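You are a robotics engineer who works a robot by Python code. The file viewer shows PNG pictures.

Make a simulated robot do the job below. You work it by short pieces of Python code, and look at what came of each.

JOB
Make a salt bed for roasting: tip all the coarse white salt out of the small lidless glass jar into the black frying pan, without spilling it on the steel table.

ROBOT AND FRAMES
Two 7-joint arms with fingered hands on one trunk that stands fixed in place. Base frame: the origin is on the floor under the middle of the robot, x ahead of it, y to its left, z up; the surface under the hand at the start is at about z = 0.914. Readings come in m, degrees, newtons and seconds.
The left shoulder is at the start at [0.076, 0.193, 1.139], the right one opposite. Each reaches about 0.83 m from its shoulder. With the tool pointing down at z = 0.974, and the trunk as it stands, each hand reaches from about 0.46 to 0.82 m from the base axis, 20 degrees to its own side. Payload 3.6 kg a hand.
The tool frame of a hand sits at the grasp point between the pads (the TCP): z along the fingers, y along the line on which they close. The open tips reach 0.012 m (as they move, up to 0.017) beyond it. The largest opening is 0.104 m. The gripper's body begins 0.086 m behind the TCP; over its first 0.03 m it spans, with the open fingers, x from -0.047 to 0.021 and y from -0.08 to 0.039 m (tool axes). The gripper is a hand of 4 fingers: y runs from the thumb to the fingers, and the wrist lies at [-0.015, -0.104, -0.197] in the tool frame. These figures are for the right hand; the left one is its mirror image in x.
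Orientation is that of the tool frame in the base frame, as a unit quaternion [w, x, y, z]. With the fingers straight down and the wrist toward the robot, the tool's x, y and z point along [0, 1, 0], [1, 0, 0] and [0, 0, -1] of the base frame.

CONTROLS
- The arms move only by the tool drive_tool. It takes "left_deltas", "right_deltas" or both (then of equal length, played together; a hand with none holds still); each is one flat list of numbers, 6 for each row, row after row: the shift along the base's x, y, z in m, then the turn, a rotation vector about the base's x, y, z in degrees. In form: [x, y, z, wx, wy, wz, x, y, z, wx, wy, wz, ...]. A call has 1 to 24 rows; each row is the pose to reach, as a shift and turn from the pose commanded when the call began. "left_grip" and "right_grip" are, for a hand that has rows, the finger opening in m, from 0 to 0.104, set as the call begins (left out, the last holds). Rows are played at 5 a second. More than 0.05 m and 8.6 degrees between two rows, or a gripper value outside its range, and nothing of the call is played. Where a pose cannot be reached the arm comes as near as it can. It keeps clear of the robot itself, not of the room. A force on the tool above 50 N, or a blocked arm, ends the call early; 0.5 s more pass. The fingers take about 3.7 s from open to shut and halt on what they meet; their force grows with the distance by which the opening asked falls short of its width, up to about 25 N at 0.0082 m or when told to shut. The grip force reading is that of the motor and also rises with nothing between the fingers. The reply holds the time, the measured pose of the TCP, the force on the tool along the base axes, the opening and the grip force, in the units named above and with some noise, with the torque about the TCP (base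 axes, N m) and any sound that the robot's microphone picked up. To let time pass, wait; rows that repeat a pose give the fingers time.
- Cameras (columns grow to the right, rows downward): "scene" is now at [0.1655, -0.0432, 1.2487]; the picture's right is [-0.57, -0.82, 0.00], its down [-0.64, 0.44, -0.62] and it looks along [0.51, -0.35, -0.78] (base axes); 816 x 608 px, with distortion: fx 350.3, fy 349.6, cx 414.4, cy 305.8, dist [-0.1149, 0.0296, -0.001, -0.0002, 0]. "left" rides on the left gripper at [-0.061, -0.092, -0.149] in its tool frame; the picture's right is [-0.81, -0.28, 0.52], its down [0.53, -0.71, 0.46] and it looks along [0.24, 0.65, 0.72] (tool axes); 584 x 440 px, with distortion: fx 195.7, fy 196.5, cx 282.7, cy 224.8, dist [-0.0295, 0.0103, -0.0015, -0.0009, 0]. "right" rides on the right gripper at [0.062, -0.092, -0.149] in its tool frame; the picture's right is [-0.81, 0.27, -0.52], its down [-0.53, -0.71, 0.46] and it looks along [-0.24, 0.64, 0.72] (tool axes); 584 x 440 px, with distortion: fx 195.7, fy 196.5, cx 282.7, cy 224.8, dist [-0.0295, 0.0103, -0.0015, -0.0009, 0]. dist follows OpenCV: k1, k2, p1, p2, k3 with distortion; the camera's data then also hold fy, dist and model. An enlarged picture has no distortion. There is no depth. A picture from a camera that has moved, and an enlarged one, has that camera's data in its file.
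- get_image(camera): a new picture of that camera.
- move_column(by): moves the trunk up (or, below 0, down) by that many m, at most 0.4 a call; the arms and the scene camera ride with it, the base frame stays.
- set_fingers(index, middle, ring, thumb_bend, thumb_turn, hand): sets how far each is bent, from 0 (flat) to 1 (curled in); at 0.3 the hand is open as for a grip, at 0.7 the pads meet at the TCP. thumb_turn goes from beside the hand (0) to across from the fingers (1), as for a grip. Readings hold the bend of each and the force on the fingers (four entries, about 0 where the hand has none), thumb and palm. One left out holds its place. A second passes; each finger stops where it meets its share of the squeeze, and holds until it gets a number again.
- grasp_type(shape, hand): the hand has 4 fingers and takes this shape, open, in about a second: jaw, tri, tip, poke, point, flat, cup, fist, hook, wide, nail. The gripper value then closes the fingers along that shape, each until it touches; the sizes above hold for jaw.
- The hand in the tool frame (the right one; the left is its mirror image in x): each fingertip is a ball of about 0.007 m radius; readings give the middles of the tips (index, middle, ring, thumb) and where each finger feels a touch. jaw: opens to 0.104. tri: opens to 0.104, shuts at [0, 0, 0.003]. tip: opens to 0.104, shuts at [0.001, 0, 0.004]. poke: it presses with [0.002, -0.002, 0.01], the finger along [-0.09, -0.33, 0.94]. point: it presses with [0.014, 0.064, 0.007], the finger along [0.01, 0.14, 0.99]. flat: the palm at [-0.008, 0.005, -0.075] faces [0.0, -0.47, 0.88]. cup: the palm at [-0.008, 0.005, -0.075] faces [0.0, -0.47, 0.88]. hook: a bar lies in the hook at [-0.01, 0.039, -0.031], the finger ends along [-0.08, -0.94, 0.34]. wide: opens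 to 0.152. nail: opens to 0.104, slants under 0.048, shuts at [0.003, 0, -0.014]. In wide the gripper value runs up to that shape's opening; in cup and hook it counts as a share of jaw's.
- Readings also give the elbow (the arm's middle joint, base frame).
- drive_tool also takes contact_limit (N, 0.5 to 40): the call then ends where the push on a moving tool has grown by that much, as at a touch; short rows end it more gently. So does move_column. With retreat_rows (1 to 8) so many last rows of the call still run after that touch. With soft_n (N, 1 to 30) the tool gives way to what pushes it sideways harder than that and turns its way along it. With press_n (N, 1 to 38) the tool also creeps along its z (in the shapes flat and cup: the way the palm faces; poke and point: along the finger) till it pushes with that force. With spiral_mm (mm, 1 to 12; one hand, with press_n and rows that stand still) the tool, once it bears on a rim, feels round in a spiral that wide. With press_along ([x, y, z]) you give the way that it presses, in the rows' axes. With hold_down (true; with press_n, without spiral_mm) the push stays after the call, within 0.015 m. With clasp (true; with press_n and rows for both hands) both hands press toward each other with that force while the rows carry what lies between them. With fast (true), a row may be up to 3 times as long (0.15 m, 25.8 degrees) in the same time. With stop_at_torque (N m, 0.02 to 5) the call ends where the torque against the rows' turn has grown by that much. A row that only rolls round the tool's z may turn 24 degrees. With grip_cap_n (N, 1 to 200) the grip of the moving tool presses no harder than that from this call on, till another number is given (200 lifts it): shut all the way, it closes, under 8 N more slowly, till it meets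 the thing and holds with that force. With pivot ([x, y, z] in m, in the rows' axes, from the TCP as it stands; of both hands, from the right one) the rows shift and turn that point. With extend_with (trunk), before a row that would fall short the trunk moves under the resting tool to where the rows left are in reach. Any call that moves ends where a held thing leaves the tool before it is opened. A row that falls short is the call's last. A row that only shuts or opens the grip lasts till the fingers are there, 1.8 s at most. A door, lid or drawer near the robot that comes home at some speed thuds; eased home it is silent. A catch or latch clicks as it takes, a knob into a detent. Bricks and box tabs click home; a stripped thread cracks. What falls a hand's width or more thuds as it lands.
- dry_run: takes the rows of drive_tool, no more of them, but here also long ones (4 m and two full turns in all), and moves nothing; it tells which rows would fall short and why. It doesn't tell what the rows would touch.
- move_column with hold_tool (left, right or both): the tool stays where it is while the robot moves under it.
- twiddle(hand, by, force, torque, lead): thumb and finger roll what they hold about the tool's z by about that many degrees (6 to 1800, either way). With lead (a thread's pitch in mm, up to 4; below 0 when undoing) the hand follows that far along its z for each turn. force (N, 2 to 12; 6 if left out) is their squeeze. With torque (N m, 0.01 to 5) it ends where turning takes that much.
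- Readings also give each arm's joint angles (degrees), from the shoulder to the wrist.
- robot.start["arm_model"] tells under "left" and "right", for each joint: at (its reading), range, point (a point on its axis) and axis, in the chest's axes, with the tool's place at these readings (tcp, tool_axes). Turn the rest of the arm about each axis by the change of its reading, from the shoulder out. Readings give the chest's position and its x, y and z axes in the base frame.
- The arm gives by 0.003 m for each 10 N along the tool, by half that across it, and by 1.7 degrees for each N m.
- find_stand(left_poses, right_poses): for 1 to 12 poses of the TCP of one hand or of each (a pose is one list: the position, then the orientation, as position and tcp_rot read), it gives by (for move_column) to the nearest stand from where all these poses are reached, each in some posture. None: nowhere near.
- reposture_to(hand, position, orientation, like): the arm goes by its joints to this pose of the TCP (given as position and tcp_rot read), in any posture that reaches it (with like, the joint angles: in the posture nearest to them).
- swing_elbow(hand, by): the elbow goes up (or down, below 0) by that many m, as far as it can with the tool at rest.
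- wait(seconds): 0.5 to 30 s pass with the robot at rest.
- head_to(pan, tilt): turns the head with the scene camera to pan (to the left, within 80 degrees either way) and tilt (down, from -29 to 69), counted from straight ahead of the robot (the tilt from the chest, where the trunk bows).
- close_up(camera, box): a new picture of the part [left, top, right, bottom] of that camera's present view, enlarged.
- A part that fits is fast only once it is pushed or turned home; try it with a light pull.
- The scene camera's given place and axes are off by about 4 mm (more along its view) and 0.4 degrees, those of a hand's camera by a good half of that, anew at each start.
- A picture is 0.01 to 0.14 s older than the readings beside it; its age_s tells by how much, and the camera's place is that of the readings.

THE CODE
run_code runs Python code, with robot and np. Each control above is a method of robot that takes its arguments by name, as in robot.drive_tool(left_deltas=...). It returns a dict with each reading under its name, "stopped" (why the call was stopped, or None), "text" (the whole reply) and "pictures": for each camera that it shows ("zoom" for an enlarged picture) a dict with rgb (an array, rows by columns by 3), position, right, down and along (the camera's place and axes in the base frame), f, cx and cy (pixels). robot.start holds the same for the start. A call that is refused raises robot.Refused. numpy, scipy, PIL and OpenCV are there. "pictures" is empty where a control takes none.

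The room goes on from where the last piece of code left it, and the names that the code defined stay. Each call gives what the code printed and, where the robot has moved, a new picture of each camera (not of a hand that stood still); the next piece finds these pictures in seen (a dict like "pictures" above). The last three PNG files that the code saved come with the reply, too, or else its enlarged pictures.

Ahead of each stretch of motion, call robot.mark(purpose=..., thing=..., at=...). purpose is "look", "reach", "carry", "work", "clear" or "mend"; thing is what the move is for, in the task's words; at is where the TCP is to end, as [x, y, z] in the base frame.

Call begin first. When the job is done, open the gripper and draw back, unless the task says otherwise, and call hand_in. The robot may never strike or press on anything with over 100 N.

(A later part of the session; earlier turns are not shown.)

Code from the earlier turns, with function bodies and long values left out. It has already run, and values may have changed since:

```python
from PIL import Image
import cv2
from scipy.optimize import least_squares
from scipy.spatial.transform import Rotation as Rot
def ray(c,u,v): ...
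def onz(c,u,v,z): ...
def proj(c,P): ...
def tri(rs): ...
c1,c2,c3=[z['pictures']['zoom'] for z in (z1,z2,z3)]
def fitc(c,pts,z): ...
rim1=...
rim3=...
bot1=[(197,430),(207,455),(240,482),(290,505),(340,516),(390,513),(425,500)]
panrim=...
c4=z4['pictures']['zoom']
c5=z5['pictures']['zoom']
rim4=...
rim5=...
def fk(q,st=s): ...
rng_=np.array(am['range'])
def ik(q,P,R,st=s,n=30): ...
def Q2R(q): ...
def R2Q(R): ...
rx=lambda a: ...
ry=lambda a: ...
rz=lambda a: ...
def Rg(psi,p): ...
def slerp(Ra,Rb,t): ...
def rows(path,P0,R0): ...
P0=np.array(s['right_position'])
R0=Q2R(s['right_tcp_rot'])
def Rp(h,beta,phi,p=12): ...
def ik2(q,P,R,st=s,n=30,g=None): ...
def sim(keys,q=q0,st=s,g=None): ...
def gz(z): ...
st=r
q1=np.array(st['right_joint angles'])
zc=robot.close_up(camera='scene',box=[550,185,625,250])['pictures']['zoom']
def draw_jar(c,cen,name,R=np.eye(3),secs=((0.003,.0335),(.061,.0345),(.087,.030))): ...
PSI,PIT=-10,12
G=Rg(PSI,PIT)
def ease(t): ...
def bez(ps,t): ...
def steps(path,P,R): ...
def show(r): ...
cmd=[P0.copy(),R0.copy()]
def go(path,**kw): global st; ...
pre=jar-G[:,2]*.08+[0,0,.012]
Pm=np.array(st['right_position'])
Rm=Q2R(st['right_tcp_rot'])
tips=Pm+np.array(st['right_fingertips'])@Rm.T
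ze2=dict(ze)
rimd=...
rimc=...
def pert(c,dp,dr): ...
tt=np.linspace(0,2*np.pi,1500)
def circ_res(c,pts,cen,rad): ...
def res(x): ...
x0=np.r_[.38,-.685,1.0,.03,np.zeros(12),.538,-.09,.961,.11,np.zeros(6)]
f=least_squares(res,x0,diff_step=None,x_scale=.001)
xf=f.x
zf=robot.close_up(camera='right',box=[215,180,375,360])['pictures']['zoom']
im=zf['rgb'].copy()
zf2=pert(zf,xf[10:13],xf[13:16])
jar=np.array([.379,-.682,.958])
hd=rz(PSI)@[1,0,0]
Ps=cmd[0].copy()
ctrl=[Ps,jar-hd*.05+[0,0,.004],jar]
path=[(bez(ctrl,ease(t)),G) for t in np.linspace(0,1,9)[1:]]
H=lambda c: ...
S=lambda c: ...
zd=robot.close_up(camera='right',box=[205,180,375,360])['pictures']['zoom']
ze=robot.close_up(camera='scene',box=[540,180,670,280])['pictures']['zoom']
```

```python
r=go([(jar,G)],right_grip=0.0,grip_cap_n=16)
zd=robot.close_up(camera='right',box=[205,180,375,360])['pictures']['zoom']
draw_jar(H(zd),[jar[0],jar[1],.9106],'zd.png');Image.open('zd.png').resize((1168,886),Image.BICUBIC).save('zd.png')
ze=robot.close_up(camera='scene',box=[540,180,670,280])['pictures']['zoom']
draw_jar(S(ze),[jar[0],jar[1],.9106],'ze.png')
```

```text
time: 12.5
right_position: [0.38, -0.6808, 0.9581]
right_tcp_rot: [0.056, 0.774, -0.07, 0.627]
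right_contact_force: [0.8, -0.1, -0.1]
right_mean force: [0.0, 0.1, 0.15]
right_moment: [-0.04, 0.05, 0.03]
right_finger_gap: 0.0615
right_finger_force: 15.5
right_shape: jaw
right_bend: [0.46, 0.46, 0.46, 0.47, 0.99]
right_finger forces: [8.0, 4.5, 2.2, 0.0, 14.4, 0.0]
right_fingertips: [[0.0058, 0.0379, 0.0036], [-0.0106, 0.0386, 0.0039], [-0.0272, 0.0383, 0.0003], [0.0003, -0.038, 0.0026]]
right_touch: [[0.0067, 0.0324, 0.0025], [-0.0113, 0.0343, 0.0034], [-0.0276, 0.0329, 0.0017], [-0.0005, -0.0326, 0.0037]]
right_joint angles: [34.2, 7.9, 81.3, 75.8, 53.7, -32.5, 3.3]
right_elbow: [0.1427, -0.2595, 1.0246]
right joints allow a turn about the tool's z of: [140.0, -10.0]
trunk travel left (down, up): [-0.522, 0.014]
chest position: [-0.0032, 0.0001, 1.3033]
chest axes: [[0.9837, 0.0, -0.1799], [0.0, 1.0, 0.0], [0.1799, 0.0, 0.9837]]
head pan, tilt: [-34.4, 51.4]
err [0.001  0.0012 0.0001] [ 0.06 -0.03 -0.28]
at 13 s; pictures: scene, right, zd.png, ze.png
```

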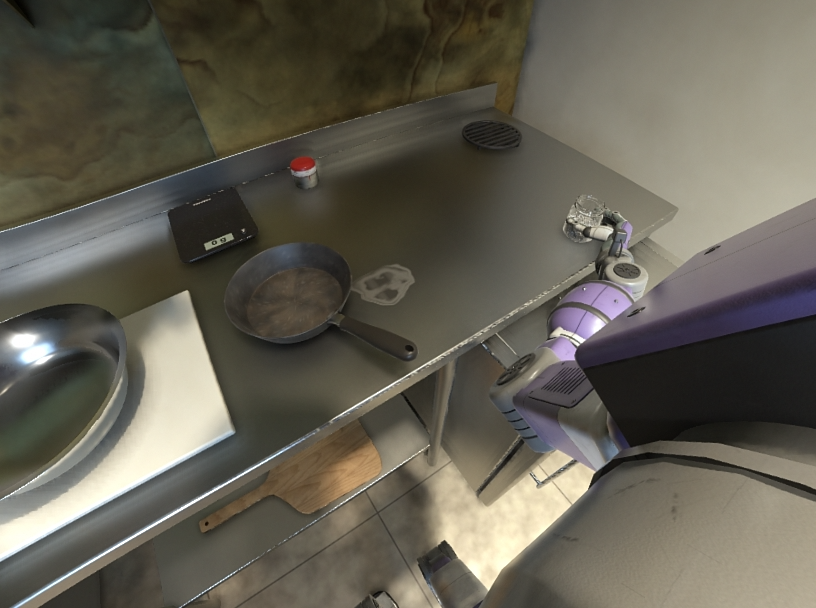

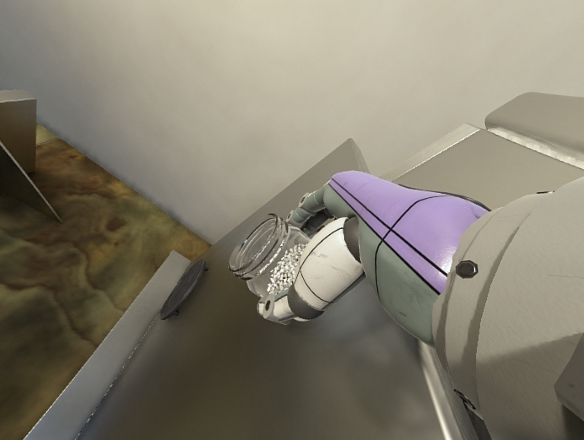

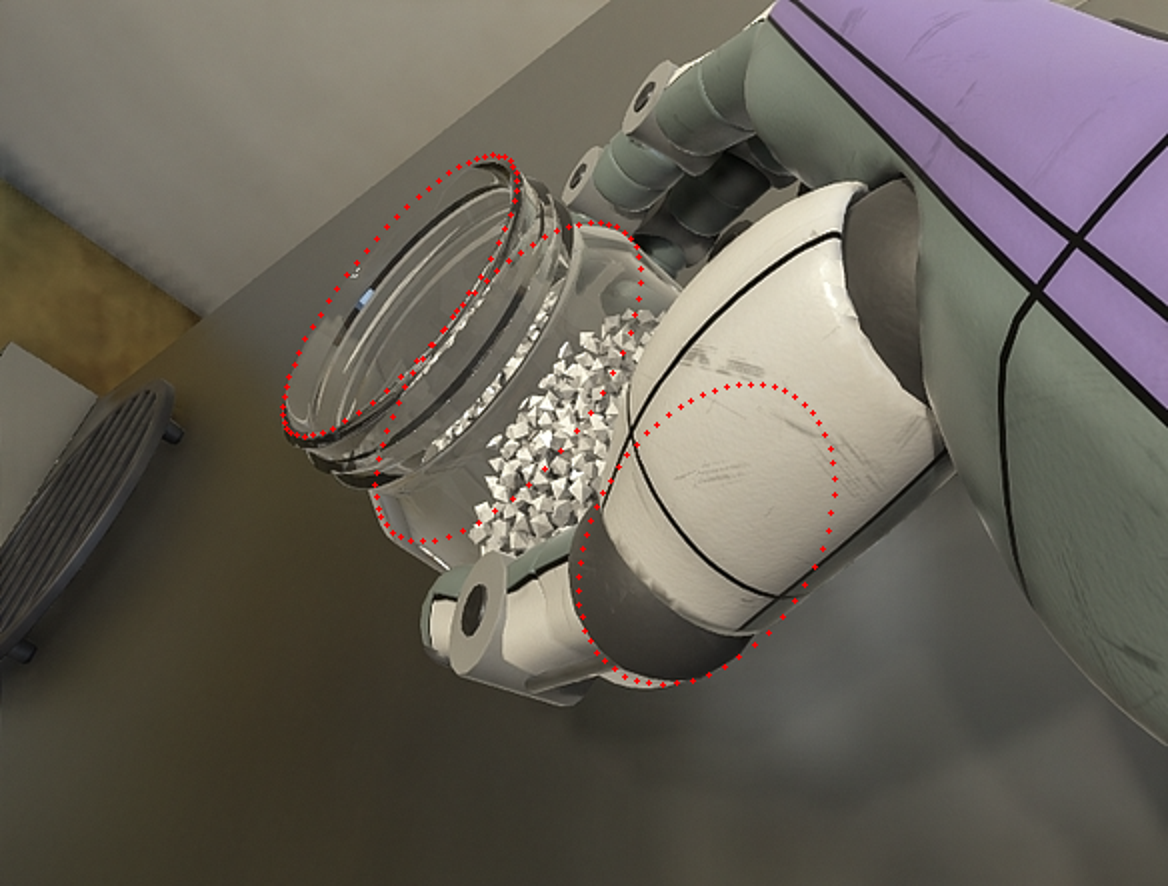

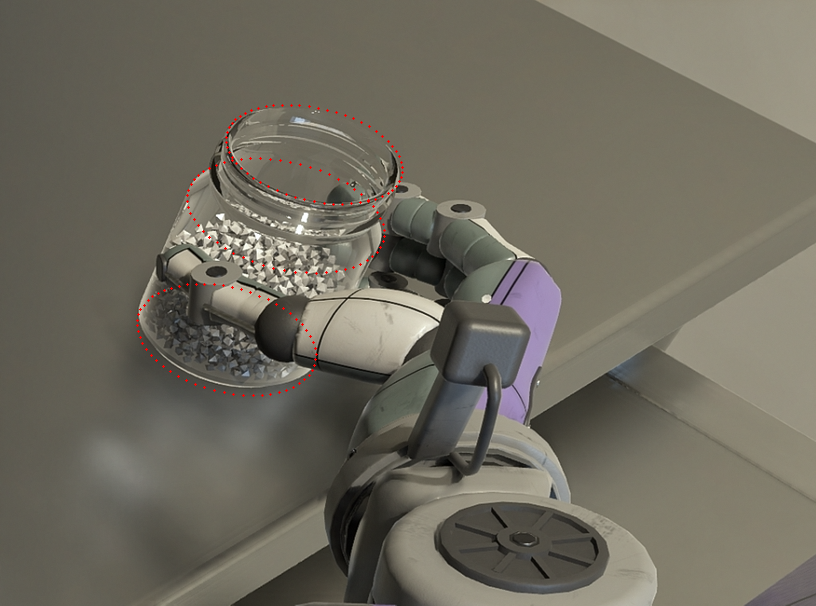

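```python
grasp_state=st
def simpath(path,q,st,g=None,n=4,sub=2):
    Pp,Rr=fk(q,st)[:2];Q=[]
    for P,R in path:
        for t in np.linspace(0,1,sub+1)[1:]:
            q,e=ik2(q,Pp+(P-Pp)*t,slerp(Rr,R,t),st,n=n,g=g)
        Pp,Rr=P,R;Q.append(q)
    return np.array(Q)
ctrl=[P0,P0+[-.02,-.10,-.08],pre+[-.03,.02,.10],pre]
pa=[(bez(ctrl,ease(t)),slerp(R0,G,ease(t))) for t in np.linspace(0,1,23)[1:]]
pb=[(bez([pre,jar-hd*.05+[0,0,.004],jar],ease(t)),G) for t in np.linspace(0,1,9)[1:]]
qa=np.array([27.6,4.8,86.6,91.7,51.3,-44.0,13.7]);qb=np.array(st['right_joint angles'])
print('real',qa,qb)
for k in (0,.002,.005,.02):
    g=lambda q,pts,axs:-np.radians(q-rng_.mean(1))*k
    print(k,simpath(pa,q1,st,g)[-1].round(1),simpath(pb,qa,st,g)[-1].round(1))
pan=np.array([.537,-.088,.918])
# geometry of the jar in the tool frame
a_t=G.T@[0,0,1]
def lip_off(R):
    a=R@a_t; dn=np.array([0,0,-1.])+a[2]*a
    return a*.040+.027*dn/max(np.linalg.norm(dn),1e-9)
def gy(y):
    return lambda q,pts,axs: np.clip(np.array([np.cross(axs[i],pts[3]-pts[i])[1] if i<3 else 0 for i in range(7)])*(y-pts[3][1])*8,-.1,.1)
lift=jar+[0,0,.09]
ql=simpath([(lift,G)],qb,st,sub=8)[-1];print('lift',ql.round(1))
for h in (45,55):
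    Ppre=np.array([.57,-.20,1.05]);Rpre=Rp(h-5,0,0)
    qm=simpath([(Ppre,Rpre)],ql,st,sub=30)[-1];print('minnorm',qm.round(0),fk(qm,st)[2][3].round(3))
    for ey in (-.33,-.38):
        qt,e=ik2(qm,Ppre,Rpre,st,n=150,g=gy(ey))
        print(h,ey,qt.round(0),e,fk(qt,st)[2][3].round(3))
        for t in np.linspace(0,1,7)[1:-1]:
            p,R,pts,_=fk(ql+(qt-ql)*t,st);print('    ',p.round(3),'tilt',np.degrees(np.arccos((R@a_t)[2])).round(0),'elb',pts[3].round(2),'wr',pts[5].round(2))
        keys=[(np.r_[pan[:2],z]+rz(h)@[0,-d,0],Rp(h,b,phi)) for phi,b,d,z in((45,5,.07,1.02),(90,10,.06,1.0),(175,15,0,1.02))]
        sim(keys,q=qt,st=st)
```

```text
real [ 27.6   4.8  86.6  91.7  51.3 -44.   13.7] [ 34.2   7.9  81.3  75.8  53.7 -32.5   3.3]
0 [ 37.8   5.1  96.6  92.   47.6 -52.9   4.2] [ 33.9   8.1  81.2  76.   53.5 -32.8   3.8]
0.002 [ 34.1   4.8  93.1  92.   49.1 -49.9   7.5] [ 31.5   8.5  78.3  76.   54.2 -30.7   6.7]
0.005 [ 29.2   4.7  88.4  92.   50.7 -45.9  12.1] [ 28.4   9.3  74.4  76.   54.8 -27.9  10.8]
0.02 [ 13.4   7.3  73.3  92.   53.1 -32.3  28.9] [ 18.4  13.2  61.9  76.   52.8 -18.6  27.8]
lift [ 41.5   7.   82.   92.1  32.9 -45.3  20.1]
minnorm [ 43.  -6.  44.  80.  52. -84.   4.] [ 0.204 -0.181  1.049]
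45 -0.33 [ 30.  26.   1.  80.  91. -49.  17.] 3.960585168000681e-11 [ 0.139 -0.33   1.046]
     [ 0.46  -0.634  1.111] tilt 8.0 elb [ 0.17 -0.27  1.04] wr [ 0.26 -0.54  1.11]
     [ 0.527 -0.56   1.148] tilt 13.0 elb [ 0.17 -0.29  1.04] wr [ 0.31 -0.52  1.13]
     [ 0.574 -0.47   1.158] tilt 14.0 elb [ 0.16 -0.3   1.04] wr [ 0.35 -0.49  1.14]
     [ 0.598 -0.374  1.142] tilt 13.0 elb [ 0.16 -0.31  1.04] wr [ 0.39 -0.45  1.14]
     [ 0.596 -0.281  1.104] tilt 8.0 elb [ 0.15 -0.32  1.05] wr [ 0.41 -0.41  1.11]
[ 0.586 -0.137  1.02 ] [ 33.  23.  -8.  84.  79. -40. -17.] 0.0 elb [ 0.15 -0.31  1.04] wr [ 0.439 -0.294  1.082] cam [ 0.434 -0.204  1.103]
[ 0.579 -0.13   1.   ] [ 28.  25. -15.  91.  74. -30. -53.] 0.0 elb [ 0.13 -0.32  1.04] wr [ 0.412 -0.26   1.072] cam [ 0.403 -0.177  1.034]
[ 0.537 -0.088  1.02 ] [  26.   37.  -34.  103.   85.  -14. -138.] 0.0 elb [ 0.11 -0.37  1.06] wr [ 0.357 -0.216  1.054] cam [ 0.4   -0.205  0.974]
45 -0.38 [ 32.  38. -16.  80. 109. -36.  14.] 2.8807610562528712e-08 [ 0.135 -0.38   1.078]
     [ 0.469 -0.636  1.145] tilt 12.0 elb [ 0.17 -0.28  1.05] wr [ 0.26 -0.55  1.13]
     [ 0.54  -0.553  1.204] tilt 20.0 elb [ 0.17 -0.31  1.05] wr [ 0.32 -0.53  1.16]
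     [ 0.588 -0.451  1.218] tilt 23.0 elb [ 0.16 -0.33  1.06] wr [ 0.37 -0.49  1.18]
     [ 0.609 -0.35   1.192] tilt 20.0 elb [ 0.16 -0.35  1.06] wr [ 0.41 -0.44  1.17]
     [ 0.603 -0.263  1.132] tilt 12.0 elb [ 0.15 -0.36  1.07] wr [ 0.43 -0.4   1.13]
[ 0.586 -0.137  1.02 ] [ 36.  34. -24.  84.  90. -28. -15.] 0.0 elb [ 0.16 -0.36  1.07] wr [ 0.439 -0.294  1.082] cam [ 0.434 -0.204  1.103]
[ 0.579 -0.13   1.   ] [ 33.  35. -29.  91.  78. -18. -46.] 0.0 elb [ 0.14 -0.36  1.07] wr [ 0.412 -0.26   1.072] cam [ 0.403 -0.177  1.034]
[ 0.537 -0.088  1.02 ] [ 38.  46. -53. 103.  56.  -0. -99.] 0.0 elb [ 0.14 -0.4   1.1 ] wr [ 0.357 -0.216  1.054] cam [ 0.4   -0.205  0.974]
minnorm [ 48.   1.  42.  68.  57. -90.   0.] [ 0.223 -0.218  1.066]
55 -0.33 [ 38.  26.   0.  68.  98. -61.   7.] 9.696745004882458e-10 [ 0.173 -0.33   1.065]
     [ 0.475 -0.624  1.105] tilt 7.0 elb [ 0.18 -0.27  1.04] wr [ 0.27 -0.54  1.11]
     [ 0.547 -0.54   1.14 ] tilt 11.0 elb [ 0.18 -0.29  1.05] wr [ 0.32 -0.53  1.13]
     [ 0.591 -0.444  1.148] tilt 13.0 elb [ 0.18 -0.3   1.05] wr [ 0.37 -0.5   1.14]
     [ 0.608 -0.349  1.132] tilt 11.0 elb [ 0.18 -0.31  1.06] wr [ 0.41 -0.46  1.13]
     [ 0.599 -0.266  1.097] tilt 7.0 elb [ 0.18 -0.32  1.06] wr [ 0.44 -0.42  1.11]
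[ 0.594 -0.128  1.02 ] [ 40.  20.  -6.  71.  88. -53. -31.] 0.0 elb [ 0.19 -0.29  1.06] wr [ 0.476 -0.307  1.082] cam [ 0.456 -0.22   1.103]
[ 0.586 -0.122  1.   ] [ 33.  19.  -8.  82.  85. -46. -72.] 0.0 elb [ 0.16 -0.29  1.04] wr [ 0.444 -0.279  1.072] cam [ 0.421 -0.199  1.034]
[ 0.537 -0.088  1.02 ] [  21.   20.  -10.   97.   91.  -47. -158.] 0.0 elb [ 0.1  -0.29  1.01] wr [ 0.382 -0.245  1.054] cam [ 0.422 -0.227  0.974]
55 -0.38 [ 41.  39. -21.  68. 120. -49.   1.] 1.5486691956624952e-07 [ 0.167 -0.378  1.097]
     [ 0.487 -0.621  1.144] tilt 12.0 elb [ 0.18 -0.28  1.05] wr [ 0.28 -0.55  1.13]
     [ 0.564 -0.524  1.201] tilt 20.0 elb [ 0.18 -0.31  1.06] wr [ 0.34 -0.52  1.16]
     [ 0.607 -0.415  1.212] tilt 22.0 elb [ 0.18 -0.33  1.07] wr [ 0.4  -0.49  1.18]
     [ 0.619 -0.316  1.183] tilt 18.0 elb [ 0.18 -0.34  1.08] wr [ 0.44 -0.45  1.17]
     [ 0.605 -0.242  1.125] tilt 11.0 elb [ 0.17 -0.36  1.09] wr [ 0.46 -0.41  1.13]
[ 0.594 -0.128  1.02 ] [ 43.  31. -25.  71. 105. -40. -33.] 0.0 elb [ 0.19 -0.34  1.08] wr [ 0.476 -0.307  1.082] cam [ 0.456 -0.22   1.103]
[ 0.586 -0.122  1.   ] [ 36.  30. -22.  82.  98. -34. -72.] 0.0 elb [ 0.16 -0.34  1.06] wr [ 0.444 -0.279  1.072] cam [ 0.421 -0.199  1.034]
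[ 0.537 -0.088  1.02 ] [  23.   26.  -17.   97.   97.  -39. -159.] 0.0 elb [ 0.1  -0.32  1.03] wr [ 0.382 -0.245  1.054] cam [ 0.422 -0.227  0.974]
at 13 s; pictures: none, as the robot has not moved
```

```python
Ppre=np.array([.595,-.15,1.045])
robot.mark(purpose="carry",thing="small lidless glass jar of salt",at=[float(x) for x in Ppre])
lift=jar+[0.005,0.005,.06]
r=go([(bez([jar,jar+[0,0,.03],lift],ease(t)),G) for t in np.linspace(0,1,6)[1:]])
def jar_base(st):
    Pm=np.array(st['right_position']);Rm=Q2R(st['right_tcp_rot'])
    Rg0=Q2R(grasp_state['right_tcp_rot']);D=Rm@Rg0.T
    return Pm+D@(np.array([jar[0],jar[1]+.001,.9106])-grasp_state['right_position']),D
def look_hand(name='zd.png'):
    zd=robot.close_up(camera='right',box=[205,180,375,360])['pictures']['zoom']
    b,D=jar_base(st);draw_jar(H(zd),b,name,D);Image.open(name).resize((1168,886),Image.BICUBIC).save(name)
look_hand()
```

```text
time: 13.9
right_position: [0.3836, -0.6768, 1.0189]
right_tcp_rot: [0.055, 0.773, -0.07, 0.628]
right_contact_force: [0.6, 0.2, -3.0]
right_moment: [0.0, 0.02, 0.0]
right_finger_gap: 0.0612
right_finger_force: 15.9
right_shape: jaw
right_bend: [0.46, 0.46, 0.46, 0.47, 1.0]
right_finger forces: [8.0, 4.7, 2.1, 0.0, 14.8, 0.1]
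right_fingertips: [[0.0058, 0.0379, 0.0036], [-0.0106, 0.0386, 0.0039], [-0.0268, 0.0382, 0.0], [0.0003, -0.038, 0.0026]]
right_touch: [[0.0056, 0.0323, 0.0031], [-0.0115, 0.0338, 0.0029], [-0.0269, 0.0331, 0.0019], [0.0007, -0.0325, 0.0042]]
right_joint angles: [39.2, 6.0, 81.5, 87.8, 37.8, -40.2, 16.4]
right_elbow: [0.17, -0.2539, 1.033]
right joints allow a turn about the tool's z of: [160.0, -20.0]
trunk travel left (down, up): [-0.522, 0.014]
chest position: [-0.0031, -0.0001, 1.3033]
chest axes: [[0.9837, 0.0, -0.18], [0.0, 1.0, 0.0002], [0.18, -0.0002, 0.9837]]
head pan, tilt: [-34.4, 51.4]
err [-0.0004  0.0002  0.0009] [ 0.13 -0.19 -0.21]
at 14 s; pictures: scene, right, zd.png
```

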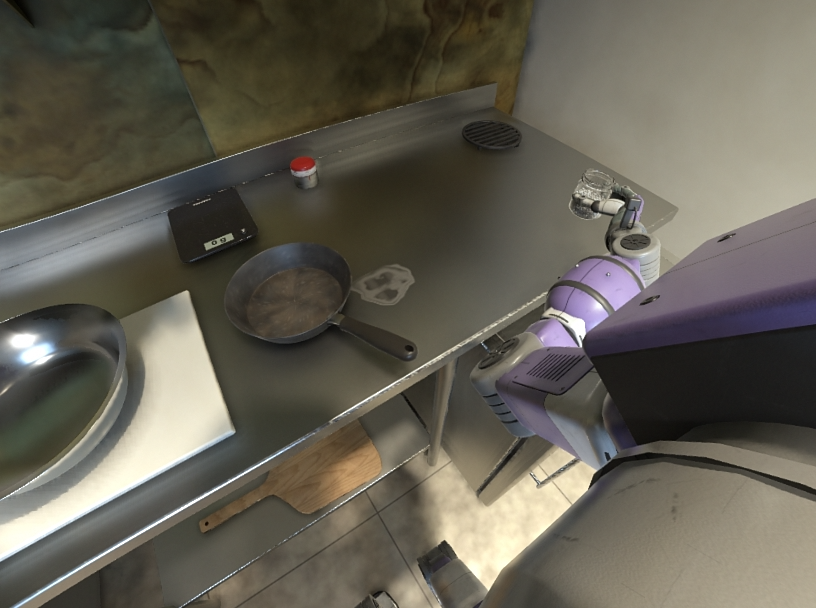

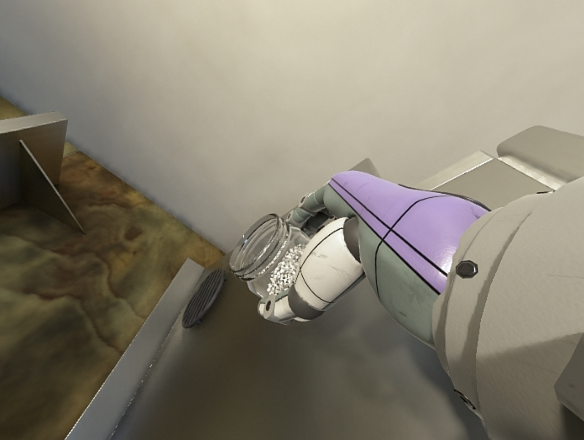

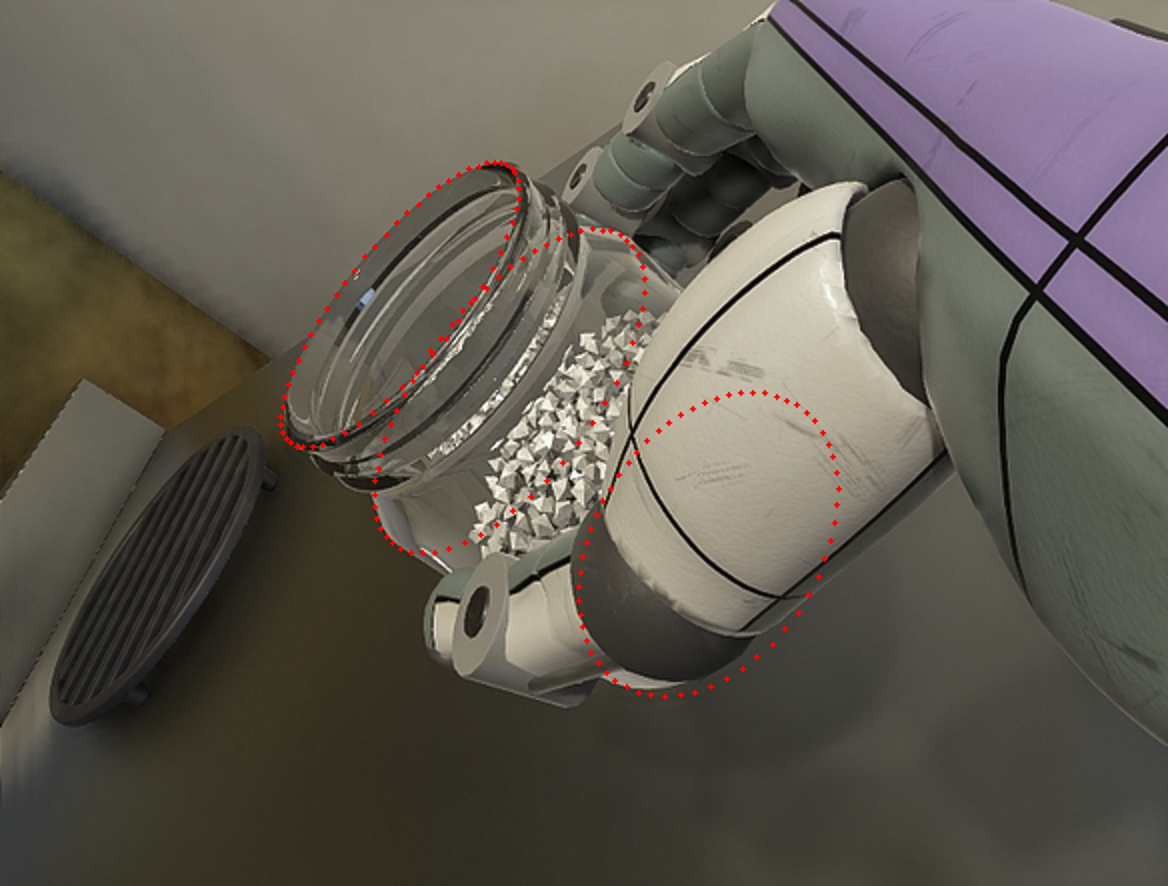

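```python
from scipy.interpolate import PchipInterpolator as PI
from scipy.spatial import cKDTree
th=np.linspace(0,2*np.pi,200)
pp=[np.c_[pan[0]+r_*np.cos(th),pan[1]+r_*np.sin(th),0*th+z_] for r_,z_ in zip(np.linspace(.086,.11,12),np.linspace(.92,.966,12))]
panT=cKDTree(np.vstack(pp));hanT=cKDTree(np.linspace([.435,-.13,.957],[.285,-.186,1.0],60))
def seg(a,b,r1,r2,n=6): return np.c_[np.linspace(a,b,n),np.linspace(r1,r2,n)]
hand=np.vstack([seg([0,-.04,.006],[0,-.055,-.025],.011,.014),seg([0,-.055,-.025],[0,-.05,-.1],.014,.022)]+[seg([x,.039,.003],[x2,.05,-.06],.009,.014) for x,x2 in((.006,.01),(-.011,-.011),(-.028,-.034))]+[seg([-.013,0,-.085],[-.015,-.06,-.14],.04,.05),seg([-.015,-.06,-.14],[-.015,-.104,-.197],.05,.065)])
cam=np.array([[.066,-.102,-.160,.027],[.06,-.12,-.18,.02]])
u_t=np.array([0,1.,0]);v_t=np.cross(a_t,u_t)
jp=np.vstack([np.c_[a_t*h_+r_*(np.outer(np.cos(th),u_t)+np.outer(np.sin(th),v_t)),0*th] for h_,r_ in((-.045,.034),(-.02,.034),(.012,.034),(.04,.03))])
def clear(P,R):
    o=[]
    for B in (jp,hand,cam):
        W=P+B[:,:3]@R.T
        o+=[(panT.query(W)[0]-B[:,3]).min(),(hanT.query(W)[0]-B[:,3]-.016).min(),(W[:,2]-B[:,3]).min()-.914]
    return (np.array(o)*1000).round(0)
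HH=58
phis=[0,40,70,90,110,130,150,175]
dF=PI(phis,[.078,.072,.066,.060,.046,.030,.016,.002])
zF=PI(phis,[1.040,1.034,1.021,1.006,1.003,1.007,1.012,1.016])
bF=PI(phis,[0,3,7,10,12,13,14,14])
def pour(phi): return np.r_[pan[:2],zF(phi)]+rz(HH)@[0,-dF(phi),0],Rp(HH,float(bF(phi)),phi)
Ppre,Rpre=pour(0)
ql=np.array(st['right_joint angles'])
qm=simpath([(Ppre,Rpre)],ql,st,sub=30)[-1]
qt,e=ik2(qm,Ppre,Rpre,st,n=200,g=gy(-.34));print(Ppre,qt.round(0),e,fk(qt,st)[2][3].round(3))
for t in np.linspace(0,1,9)[1:-1]:
    p,R,pts,_=fk(ql+(qt-ql)*t,st);print('    ',p.round(3),'tilt',np.degrees(np.arccos((R@a_t)[2])).round(0),'elb',pts[3].round(2),'wr',pts[5].round(2))
ph=np.arange(0,180,12.5);pth=[pour(x) for x in ph];Qs=simpath(pth,qt,st)
for x,(P,R),q in zip(ph,pth,Qs):
    lp=P+lip_off(R);pts=fk(q,st)[2]
    print(x,'tilt',np.degrees(np.arccos((R@a_t)[2])).round(0),'lip',(lp-pan).round(3),clear(P,R),q.round(0),'fore',hanT.query(np.linspace(pts[3],pts[5],10))[0].min().round(3))
```

```text
[ 0.60314775 -0.1293337   1.04      ] [ 56.  30. -38.  50. 130. -52.  -9.] 7.041050441930955e-07 [ 0.232 -0.335  1.122]
     [ 0.499 -0.614  1.093] tilt 9.0 elb [ 0.18 -0.27  1.04] wr [ 0.29 -0.53  1.08]
     [ 0.582 -0.525  1.151] tilt 16.0 elb [ 0.2  -0.28  1.06] wr [ 0.36 -0.51  1.12]
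     [ 0.633 -0.425  1.184] tilt 19.0 elb [ 0.21 -0.29  1.07] wr [ 0.42 -0.47  1.14]
     [ 0.657 -0.327  1.191] tilt 20.0 elb [ 0.22 -0.3   1.08] wr [ 0.46 -0.43  1.15]
     [ 0.66  -0.243  1.175] tilt 18.0 elb [ 0.22 -0.31  1.09] wr [ 0.5  -0.39  1.15]
     [ 0.649 -0.181  1.14 ] tilt 13.0 elb [ 0.23 -0.32  1.1 ] wr [ 0.51 -0.36  1.13]
     [ 0.628 -0.142  1.093] tilt 7.0 elb [ 0.23 -0.33  1.11] wr [ 0.52 -0.34  1.1 ]
0.0 tilt 0.0 lip [ 0.066 -0.041  0.162] [ 29. 123.  81.  37. 118.  87. 164. 204. 197.] [ 56.  30. -38.  50. 130. -52.  -9.] fore 0.185
12.5 tilt 13.0 lip [ 0.036 -0.02   0.154] [ 32. 129.  74.  44. 113.  96. 160. 189. 197.] [ 54.  32. -37.  55. 127. -48. -17.] fore 0.187
25.0 tilt 25.0 lip [ 0.029 -0.015  0.144] [ 31. 133.  68.  51. 108.  97. 153. 171. 192.] [ 52.  33. -36.  61. 124. -45. -26.] fore 0.187
37.5 tilt 38.0 lip [ 0.024 -0.012  0.132] [ 28. 130.  64.  56. 104.  88. 142. 150. 182.] [ 50.  34. -34.  66. 121. -41. -34.] fore 0.186
50.0 tilt 50.0 lip [ 0.02  -0.009  0.118] [ 24. 125.  62.  49. 101.  79. 129. 129. 169.] [ 48.  34. -33.  70. 117. -38. -43.] fore 0.183
62.5 tilt 63.0 lip [ 0.018 -0.008  0.101] [ 18. 114.  60.  41.  99.  70. 113. 106. 151.] [ 46.  35. -32.  74. 114. -36. -53.] fore 0.177
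75.0 tilt 75.0 lip [ 0.017 -0.009  0.083] [ 12. 104.  59.  32.  98.  61.  94.  82. 129.] [ 44.  34. -31.  77. 111. -34. -63.] fore 0.17
87.5 tilt 88.0 lip [ 0.017 -0.01   0.064] [  7.  96.  57.  24.  93.  50.  76.  59. 104.] [ 41.  34. -30.  79. 109. -33. -75.] fore 0.16
100.0 tilt 100.0 lip [ 0.016 -0.011  0.052] [13. 90. 53. 23. 86. 49. 65. 43. 84.] [ 38.  33. -29.  82. 107. -32. -86.] fore 0.15
112.5 tilt 112.0 lip [ 0.013 -0.011  0.045] [25. 82. 46. 25. 72. 51. 59. 32. 66.] [ 35.  33. -27.  86. 105. -32. -98.] fore 0.14
125.0 tilt 124.0 lip [ 0.012 -0.011  0.043] [42. 76. 45. 30. 61. 57. 57. 28. 52.] [  32.   32.  -25.   89.  104.  -33. -110.] fore 0.13
137.5 tilt 136.0 lip [ 0.013 -0.01   0.043] [58. 70. 45. 37. 50. 66. 57. 32. 42.] [  30.   31.  -24.   91.  104.  -34. -123.] fore 0.121
150.0 tilt 147.0 lip [ 0.015 -0.009  0.046] [70. 66. 48. 40. 41. 76. 57. 40. 33.] [  28.   30.  -22.   93.  104.  -36. -137.] fore 0.114
162.5 tilt 158.0 lip [ 0.017 -0.004  0.049] [71. 63. 52. 33. 30. 74. 57. 51. 26.] [  26.   29.  -20.   93.  105.  -39. -151.] fore 0.108
175.0 tilt 165.0 lip [0.014 0.009 0.052] [72. 62. 56. 26. 20. 68. 57. 63. 23.] [  25.   28.  -18.   93.  105.  -42. -166.] fore 0.104
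at 14 s; pictures: none, as the robot has not moved
```

```python
zF=PI(phis,[1.045,1.037,1.025,1.011,1.007,1.010,1.015,1.019])
hF=PI(phis,[50,55,59,61,63,64,64,64])
def pour(phi):
    h=float(hF(phi))
    return np.r_[pan[:2],zF(phi)]+rz(h)@[0,-dF(phi),0],Rp(h,float(bF(phi)),phi)
Ppre,Rpre=pour(0)
qm=simpath([(Ppre,Rpre)],ql,st,sub=30)[-1]
qt,e=ik2(qm,Ppre,Rpre,st,n=200,g=gy(-.34));print(Ppre,qt.round(0),e,fk(qt,st)[2][3].round(3))
tl=[np.degrees(np.arccos((fk(ql+(qt-ql)*t,st)[1]@a_t)[2])) for t in np.linspace(.05,.95,10)];print(np.round(tl))
pth=[pour(x) for x in ph];Qs=simpath(pth,qt,st)
for x,(P,R),q in list(zip(ph,pth,Qs))[5:]:
    print(x,(P+lip_off(R)-pan).round(3),clear(P,R),q.round(0))
if max(tl)<26:
    robot.mark(purpose="carry",thing="small lidless glass jar of salt",at=[float(x) for x in Ppre])
    r=robot.reposture_to(hand='right',position=[float(x) for x in Ppre],orientation=[float(x) for x in R2Q(Rpre)],like=[float(x) for x in qt])
    st=r;show(r);cmd[:]=[Ppre.copy(),Rpre.copy()]
    look_hand()
    zs=robot.close_up(camera='scene',box=[200,180,480,390])['pictures']['zoom'];Image.fromarray(zs['rgb']).save('zs.png')
```

```text
[ 0.59675147 -0.13813743  1.045     ] [ 45.  30. -23.  66. 112. -45.   5.] 1.1530872199066856e-08 [ 0.193 -0.34   1.087]
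[ 4. 10. 14. 17. 19. 18. 17. 13.  9.  3.]
62.5 [ 0.018 -0.008  0.105] [ 21. 116.  64.  43. 101.  74. 116. 109. 155.] [ 43.  29. -21.  74. 102. -43. -48.]
75.0 [ 0.017 -0.008  0.088] [ 15. 107.  63.  35. 101.  65.  98.  88. 134.] [ 41.  28. -20.  75. 101. -43. -61.]
87.5 [ 0.017 -0.009  0.069] [ 12.  99.  62.  27.  99.  55.  80.  69. 109.] [ 40.  27. -19.  77. 100. -44. -74.]
100.0 [ 0.016 -0.01   0.057] [17. 93. 58. 25. 93. 53. 68. 55. 89.] [ 38.  27. -18.  79. 100. -45. -87.]
112.5 [ 0.014 -0.01   0.049] [29. 86. 50. 27. 81. 55. 61. 48. 70.] [  36.   26.  -17.   81.  101.  -46. -101.]
125.0 [ 0.013 -0.01   0.046] [45. 80. 48. 32. 69. 61. 58. 47. 56.] [  33.   25.  -16.   84.  101.  -47. -114.]
137.5 [ 0.014 -0.009  0.046] [60. 74. 48. 39. 58. 69. 57. 50. 44.] [  31.   25.  -15.   86.  101.  -48. -127.]
150.0 [ 0.015 -0.007  0.049] [72. 69. 51. 43. 48. 79. 57. 58. 36.] [  29.   24.  -14.   88.  102.  -50. -140.]
162.5 [ 0.017 -0.002  0.052] [72. 65. 55. 36. 37. 77. 57. 68. 29.] [  27.   24.  -13.   88.  102.  -52. -154.]
175.0 [0.013 0.01  0.055] [73. 63. 59. 29. 26. 71. 57. 79. 26.] [  26.   23.  -12.   88.  103.  -55. -168.]
time: 17.3
right_position: [0.5966, -0.138, 1.0461]
right_tcp_rot: [-0.434, 0.563, 0.535, 0.457]
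right_contact_force: [0.0, 1.0, -2.7]
right_moment: [0.0, -0.02, 0.03]
right_finger_gap: 0.0592
right_finger_force: 16.0
right_shape: jaw
right_bend: [0.46, 0.46, 0.46, 0.49, 1.0]
right_finger forces: [8.0, 4.9, 2.4, 0.0, 15.1, 0.0]
right_fingertips: [[0.0038, 0.0378, 0.0049], [-0.0106, 0.0386, 0.0039], [-0.0268, 0.0382, 0.0], [-0.0011, -0.0379, 0.0029]]
right_touch: [[0.0053, 0.0331, 0.0026], [-0.0111, 0.0333, 0.0035], [-0.0274, 0.0334, 0.0022], [-0.0014, -0.0321, 0.0038]]
right_joint angles: [44.1, 29.1, -20.8, 65.5, 109.6, -46.0, 5.4]
right_elbow: [0.1933, -0.3363, 1.0841]
trunk travel left (down, up): [-0.522, 0.014]
chest position: [-0.0034, 0.0001, 1.3038]
chest axes: [[0.9833, 0.0, -0.1818], [0.0, 1.0, 0.0], [0.1818, 0.0, 0.9833]]
head pan, tilt: [-34.4, 51.4]
at 18 s; pictures: scene, right, zd.png, zs.png
```

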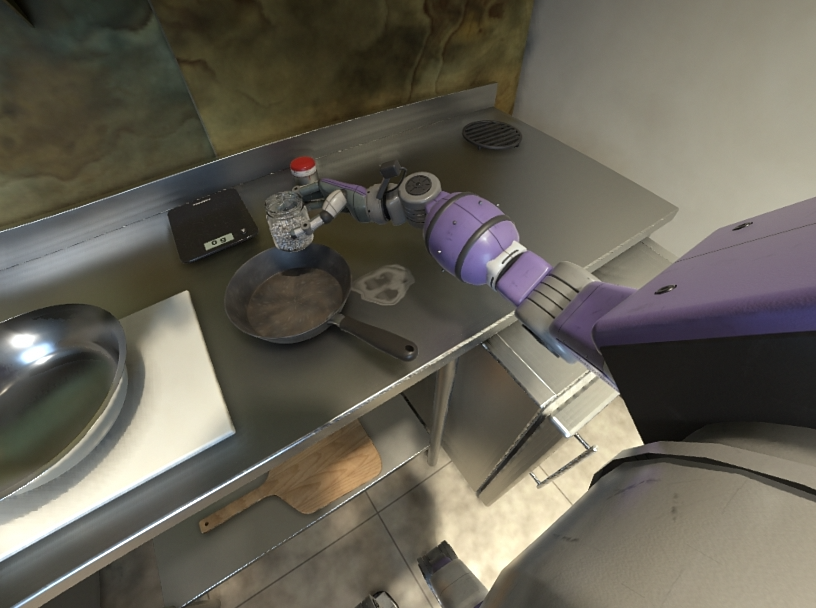

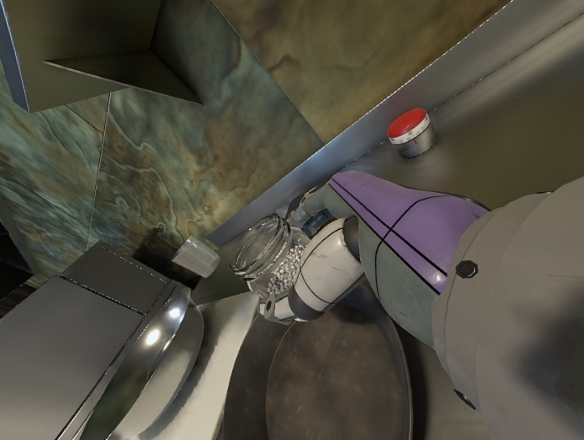

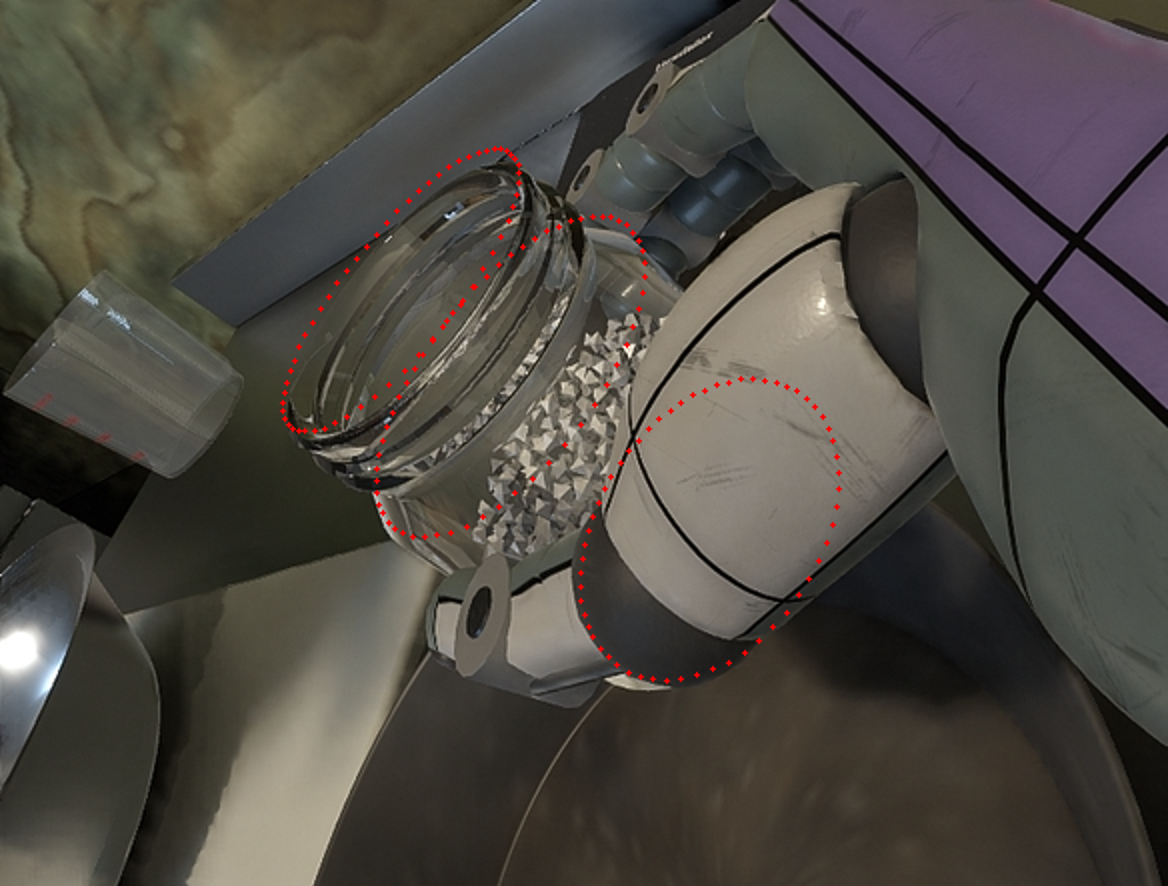

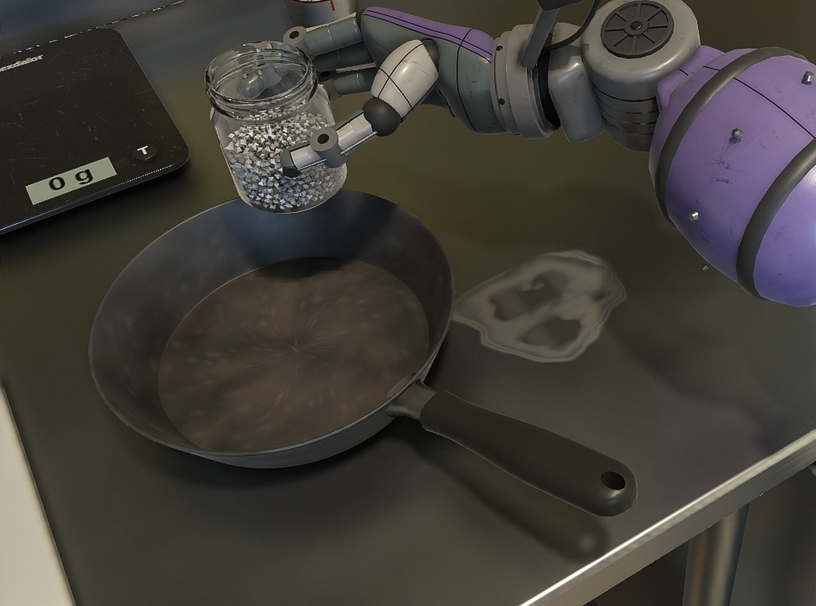

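```python
cr=robot.get_image(camera='right')['pictures']['right']
im=cv2.resize(cr['rgb'],None,fx=2,fy=2,interpolation=cv2.INTER_CUBIC);im=(255*(im/255.)**.6).astype(np.uint8)
for P in (pp[0][::3],pp[-1][::3]):
    for u,v in proj(H(cr),P): cv2.circle(im,(int(2*u+.5),int(2*v+.5)),2,(255,0,0),-1)
Image.fromarray(im).save('pan_r.png')
qn=np.array(st['right_joint angles'])
Qs=simpath(pth,qn,st)
for x,q in zip(ph,Qs):
    pts=fk(q,st)[2];print(x,q.round(0),'elb',pts[3].round(2),'fore',hanT.query(np.linspace(pts[4],pts[5],5))[0].round(3))
print(robot.dry_run(right_deltas=rows(pth[1:],*cmd))['text'])
```

```text
0.0 [ 44.  29. -21.  65. 110. -46.   5.] elb [ 0.19 -0.33  1.08] fore [0.171 0.175 0.191 0.209 0.228]
12.5 [ 44.  29. -20.  67. 107. -45.  -5.] elb [ 0.19 -0.33  1.08] fore [0.17  0.175 0.191 0.21  0.228]
25.0 [ 44.  29. -20.  69. 105. -45. -15.] elb [ 0.19 -0.33  1.08] fore [0.169 0.173 0.19  0.208 0.227]
37.5 [ 44.  29. -20.  71. 103. -44. -25.] elb [ 0.19 -0.33  1.08] fore [0.166 0.171 0.187 0.205 0.224]
50.0 [ 43.  28. -19.  72. 101. -44. -36.] elb [ 0.19 -0.33  1.08] fore [0.163 0.167 0.183 0.202 0.221]
62.5 [ 42.  28. -19.  74. 100. -44. -48.] elb [ 0.19 -0.33  1.08] fore [0.159 0.162 0.178 0.197 0.216]
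75.0 [ 41.  27. -19.  75.  99. -45. -61.] elb [ 0.18 -0.33  1.07] fore [0.153 0.155 0.171 0.189 0.208]
87.5 [ 40.  26. -18.  76.  99. -45. -74.] elb [ 0.18 -0.32  1.07] fore [0.146 0.147 0.161 0.179 0.197]
100.0 [ 38.  26. -17.  78.  99. -46. -87.] elb [ 0.17 -0.32  1.06] fore [0.141 0.139 0.152 0.169 0.188]
112.5 [  35.   25.  -16.   81.   99.  -47. -100.] elb [ 0.16 -0.32  1.05] fore [0.137 0.131 0.142 0.159 0.177]
125.0 [  33.   25.  -15.   84.  100.  -48. -114.] elb [ 0.15 -0.32  1.05] fore [0.135 0.125 0.132 0.149 0.167]
137.5 [  31.   24.  -14.   86.  100.  -49. -126.] elb [ 0.14 -0.31  1.04] fore [0.135 0.12  0.124 0.14  0.158]
150.0 [  29.   24.  -13.   88.  101.  -51. -140.] elb [ 0.13 -0.31  1.04] fore [0.135 0.117 0.118 0.133 0.151]
162.5 [  27.   23.  -12.   88.  102.  -53. -154.] elb [ 0.13 -0.31  1.03] fore [0.134 0.114 0.112 0.127 0.145]
175.0 [  26.   22.  -11.   88.  102.  -56. -168.] elb [ 0.12 -0.31  1.03] fore [0.134 0.112 0.109 0.123 0.141]
every row is in reach
right fingertips at the last pose, as now bent (base frame): [[0.525, -0.054, 1.011], [0.525, -0.051, 1.027], [0.522, -0.053, 1.044], [0.559, -0.121, 1.023]]
at 18 s; pictures: scene, pan_r.png
```

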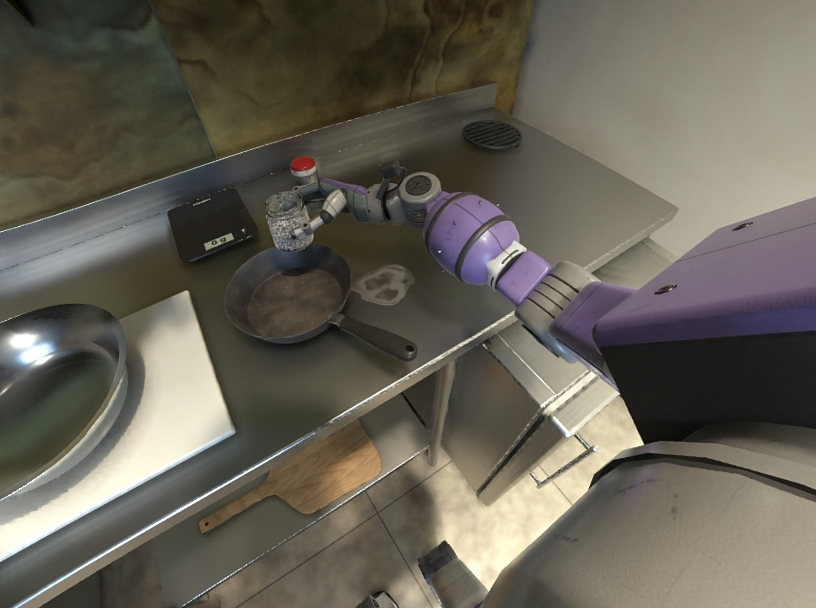

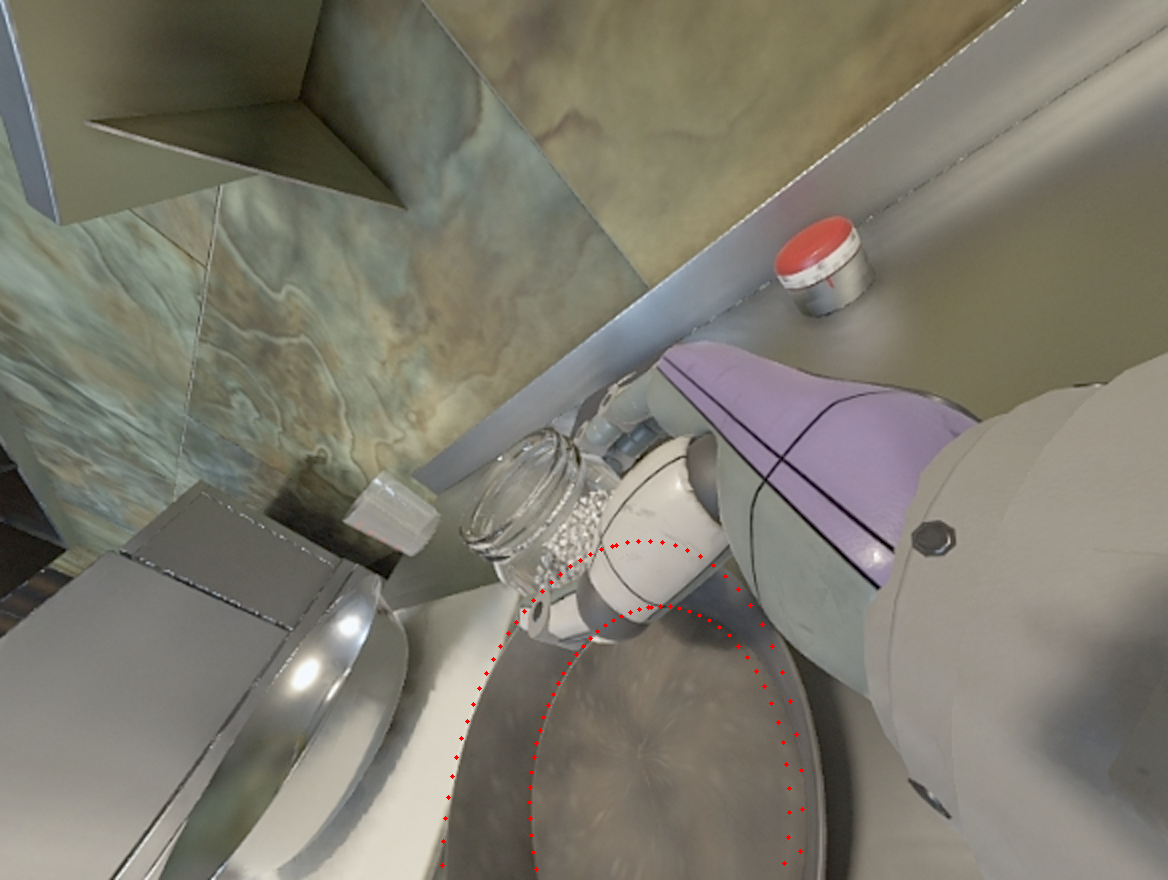

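```python
inc=[2,5,7,7.5,7.5,7.5,7,6.5,6,5,4,3.5,3,3,3,3,2.5,2.5,2.5,2.5,2.5,2.5,2.5,2.5]
ph1=np.cumsum(inc);path=[pour(x) for x in ph1];print(ph1[-1],steps(path,*cmd))
robot.mark(purpose="work",thing="tip the salt from the jar into the black frying pan",at=[float(x) for x in pour(160)[0]])
r=go(path)
look_hand()
zs=robot.close_up(camera='scene',box=[200,200,440,380])['pictures']['zoom'];Image.fromarray(zs['rgb']).save('zs.png')
```

```text
100.5 (np.float64(0.0027792543600194067), np.float64(7.630549580331718))
time: 22.6
right_position: [0.5849, -0.1117, 1.0074]
right_tcp_rot: [0.256, 0.211, 0.892, 0.306]
right_contact_force: [0.7, 0.4, -1.8]
right_moment: [0.04, 0.07, 0.0]
right_finger_gap: 0.0587
right_finger_force: 16.1
right_shape: jaw
right_bend: [0.47, 0.46, 0.47, 0.49, 0.99]
right_finger forces: [9.0, 5.1, 1.1, 0.0, 16.7, 0.0]
right_fingertips: [[0.0048, 0.0372, 0.0036], [-0.0104, 0.0383, 0.0036], [-0.0284, 0.036, -0.0004], [0.0025, -0.0389, 0.0039]]
right_touch: [[0.0054, 0.0329, 0.0038], [-0.0125, 0.0329, 0.0032], [-0.0273, 0.0322, 0.002], [0.0019, -0.0337, 0.0036]]
right_joint angles: [37.6, 25.6, -17.3, 78.7, 99.1, -45.5, -87.7]
right_elbow: [0.1725, -0.3214, 1.06]
right joints allow a turn about the tool's z of: [30.0, -260.0]
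trunk travel left (down, up): [-0.522, 0.014]
chest position: [-0.0033, 0.0001, 1.3036]
chest axes: [[0.9832, 0.0, -0.1826], [0.0, 1.0, 0.0], [0.1826, 0.0, 0.9832]]
head pan, tilt: [-34.4, 51.4]
err [ 0.0007  0.0013 -0.0007] [ 0.05 -0.03 -0.15]
at 23 s; pictures: scene, right, zd.png, zs.png
```

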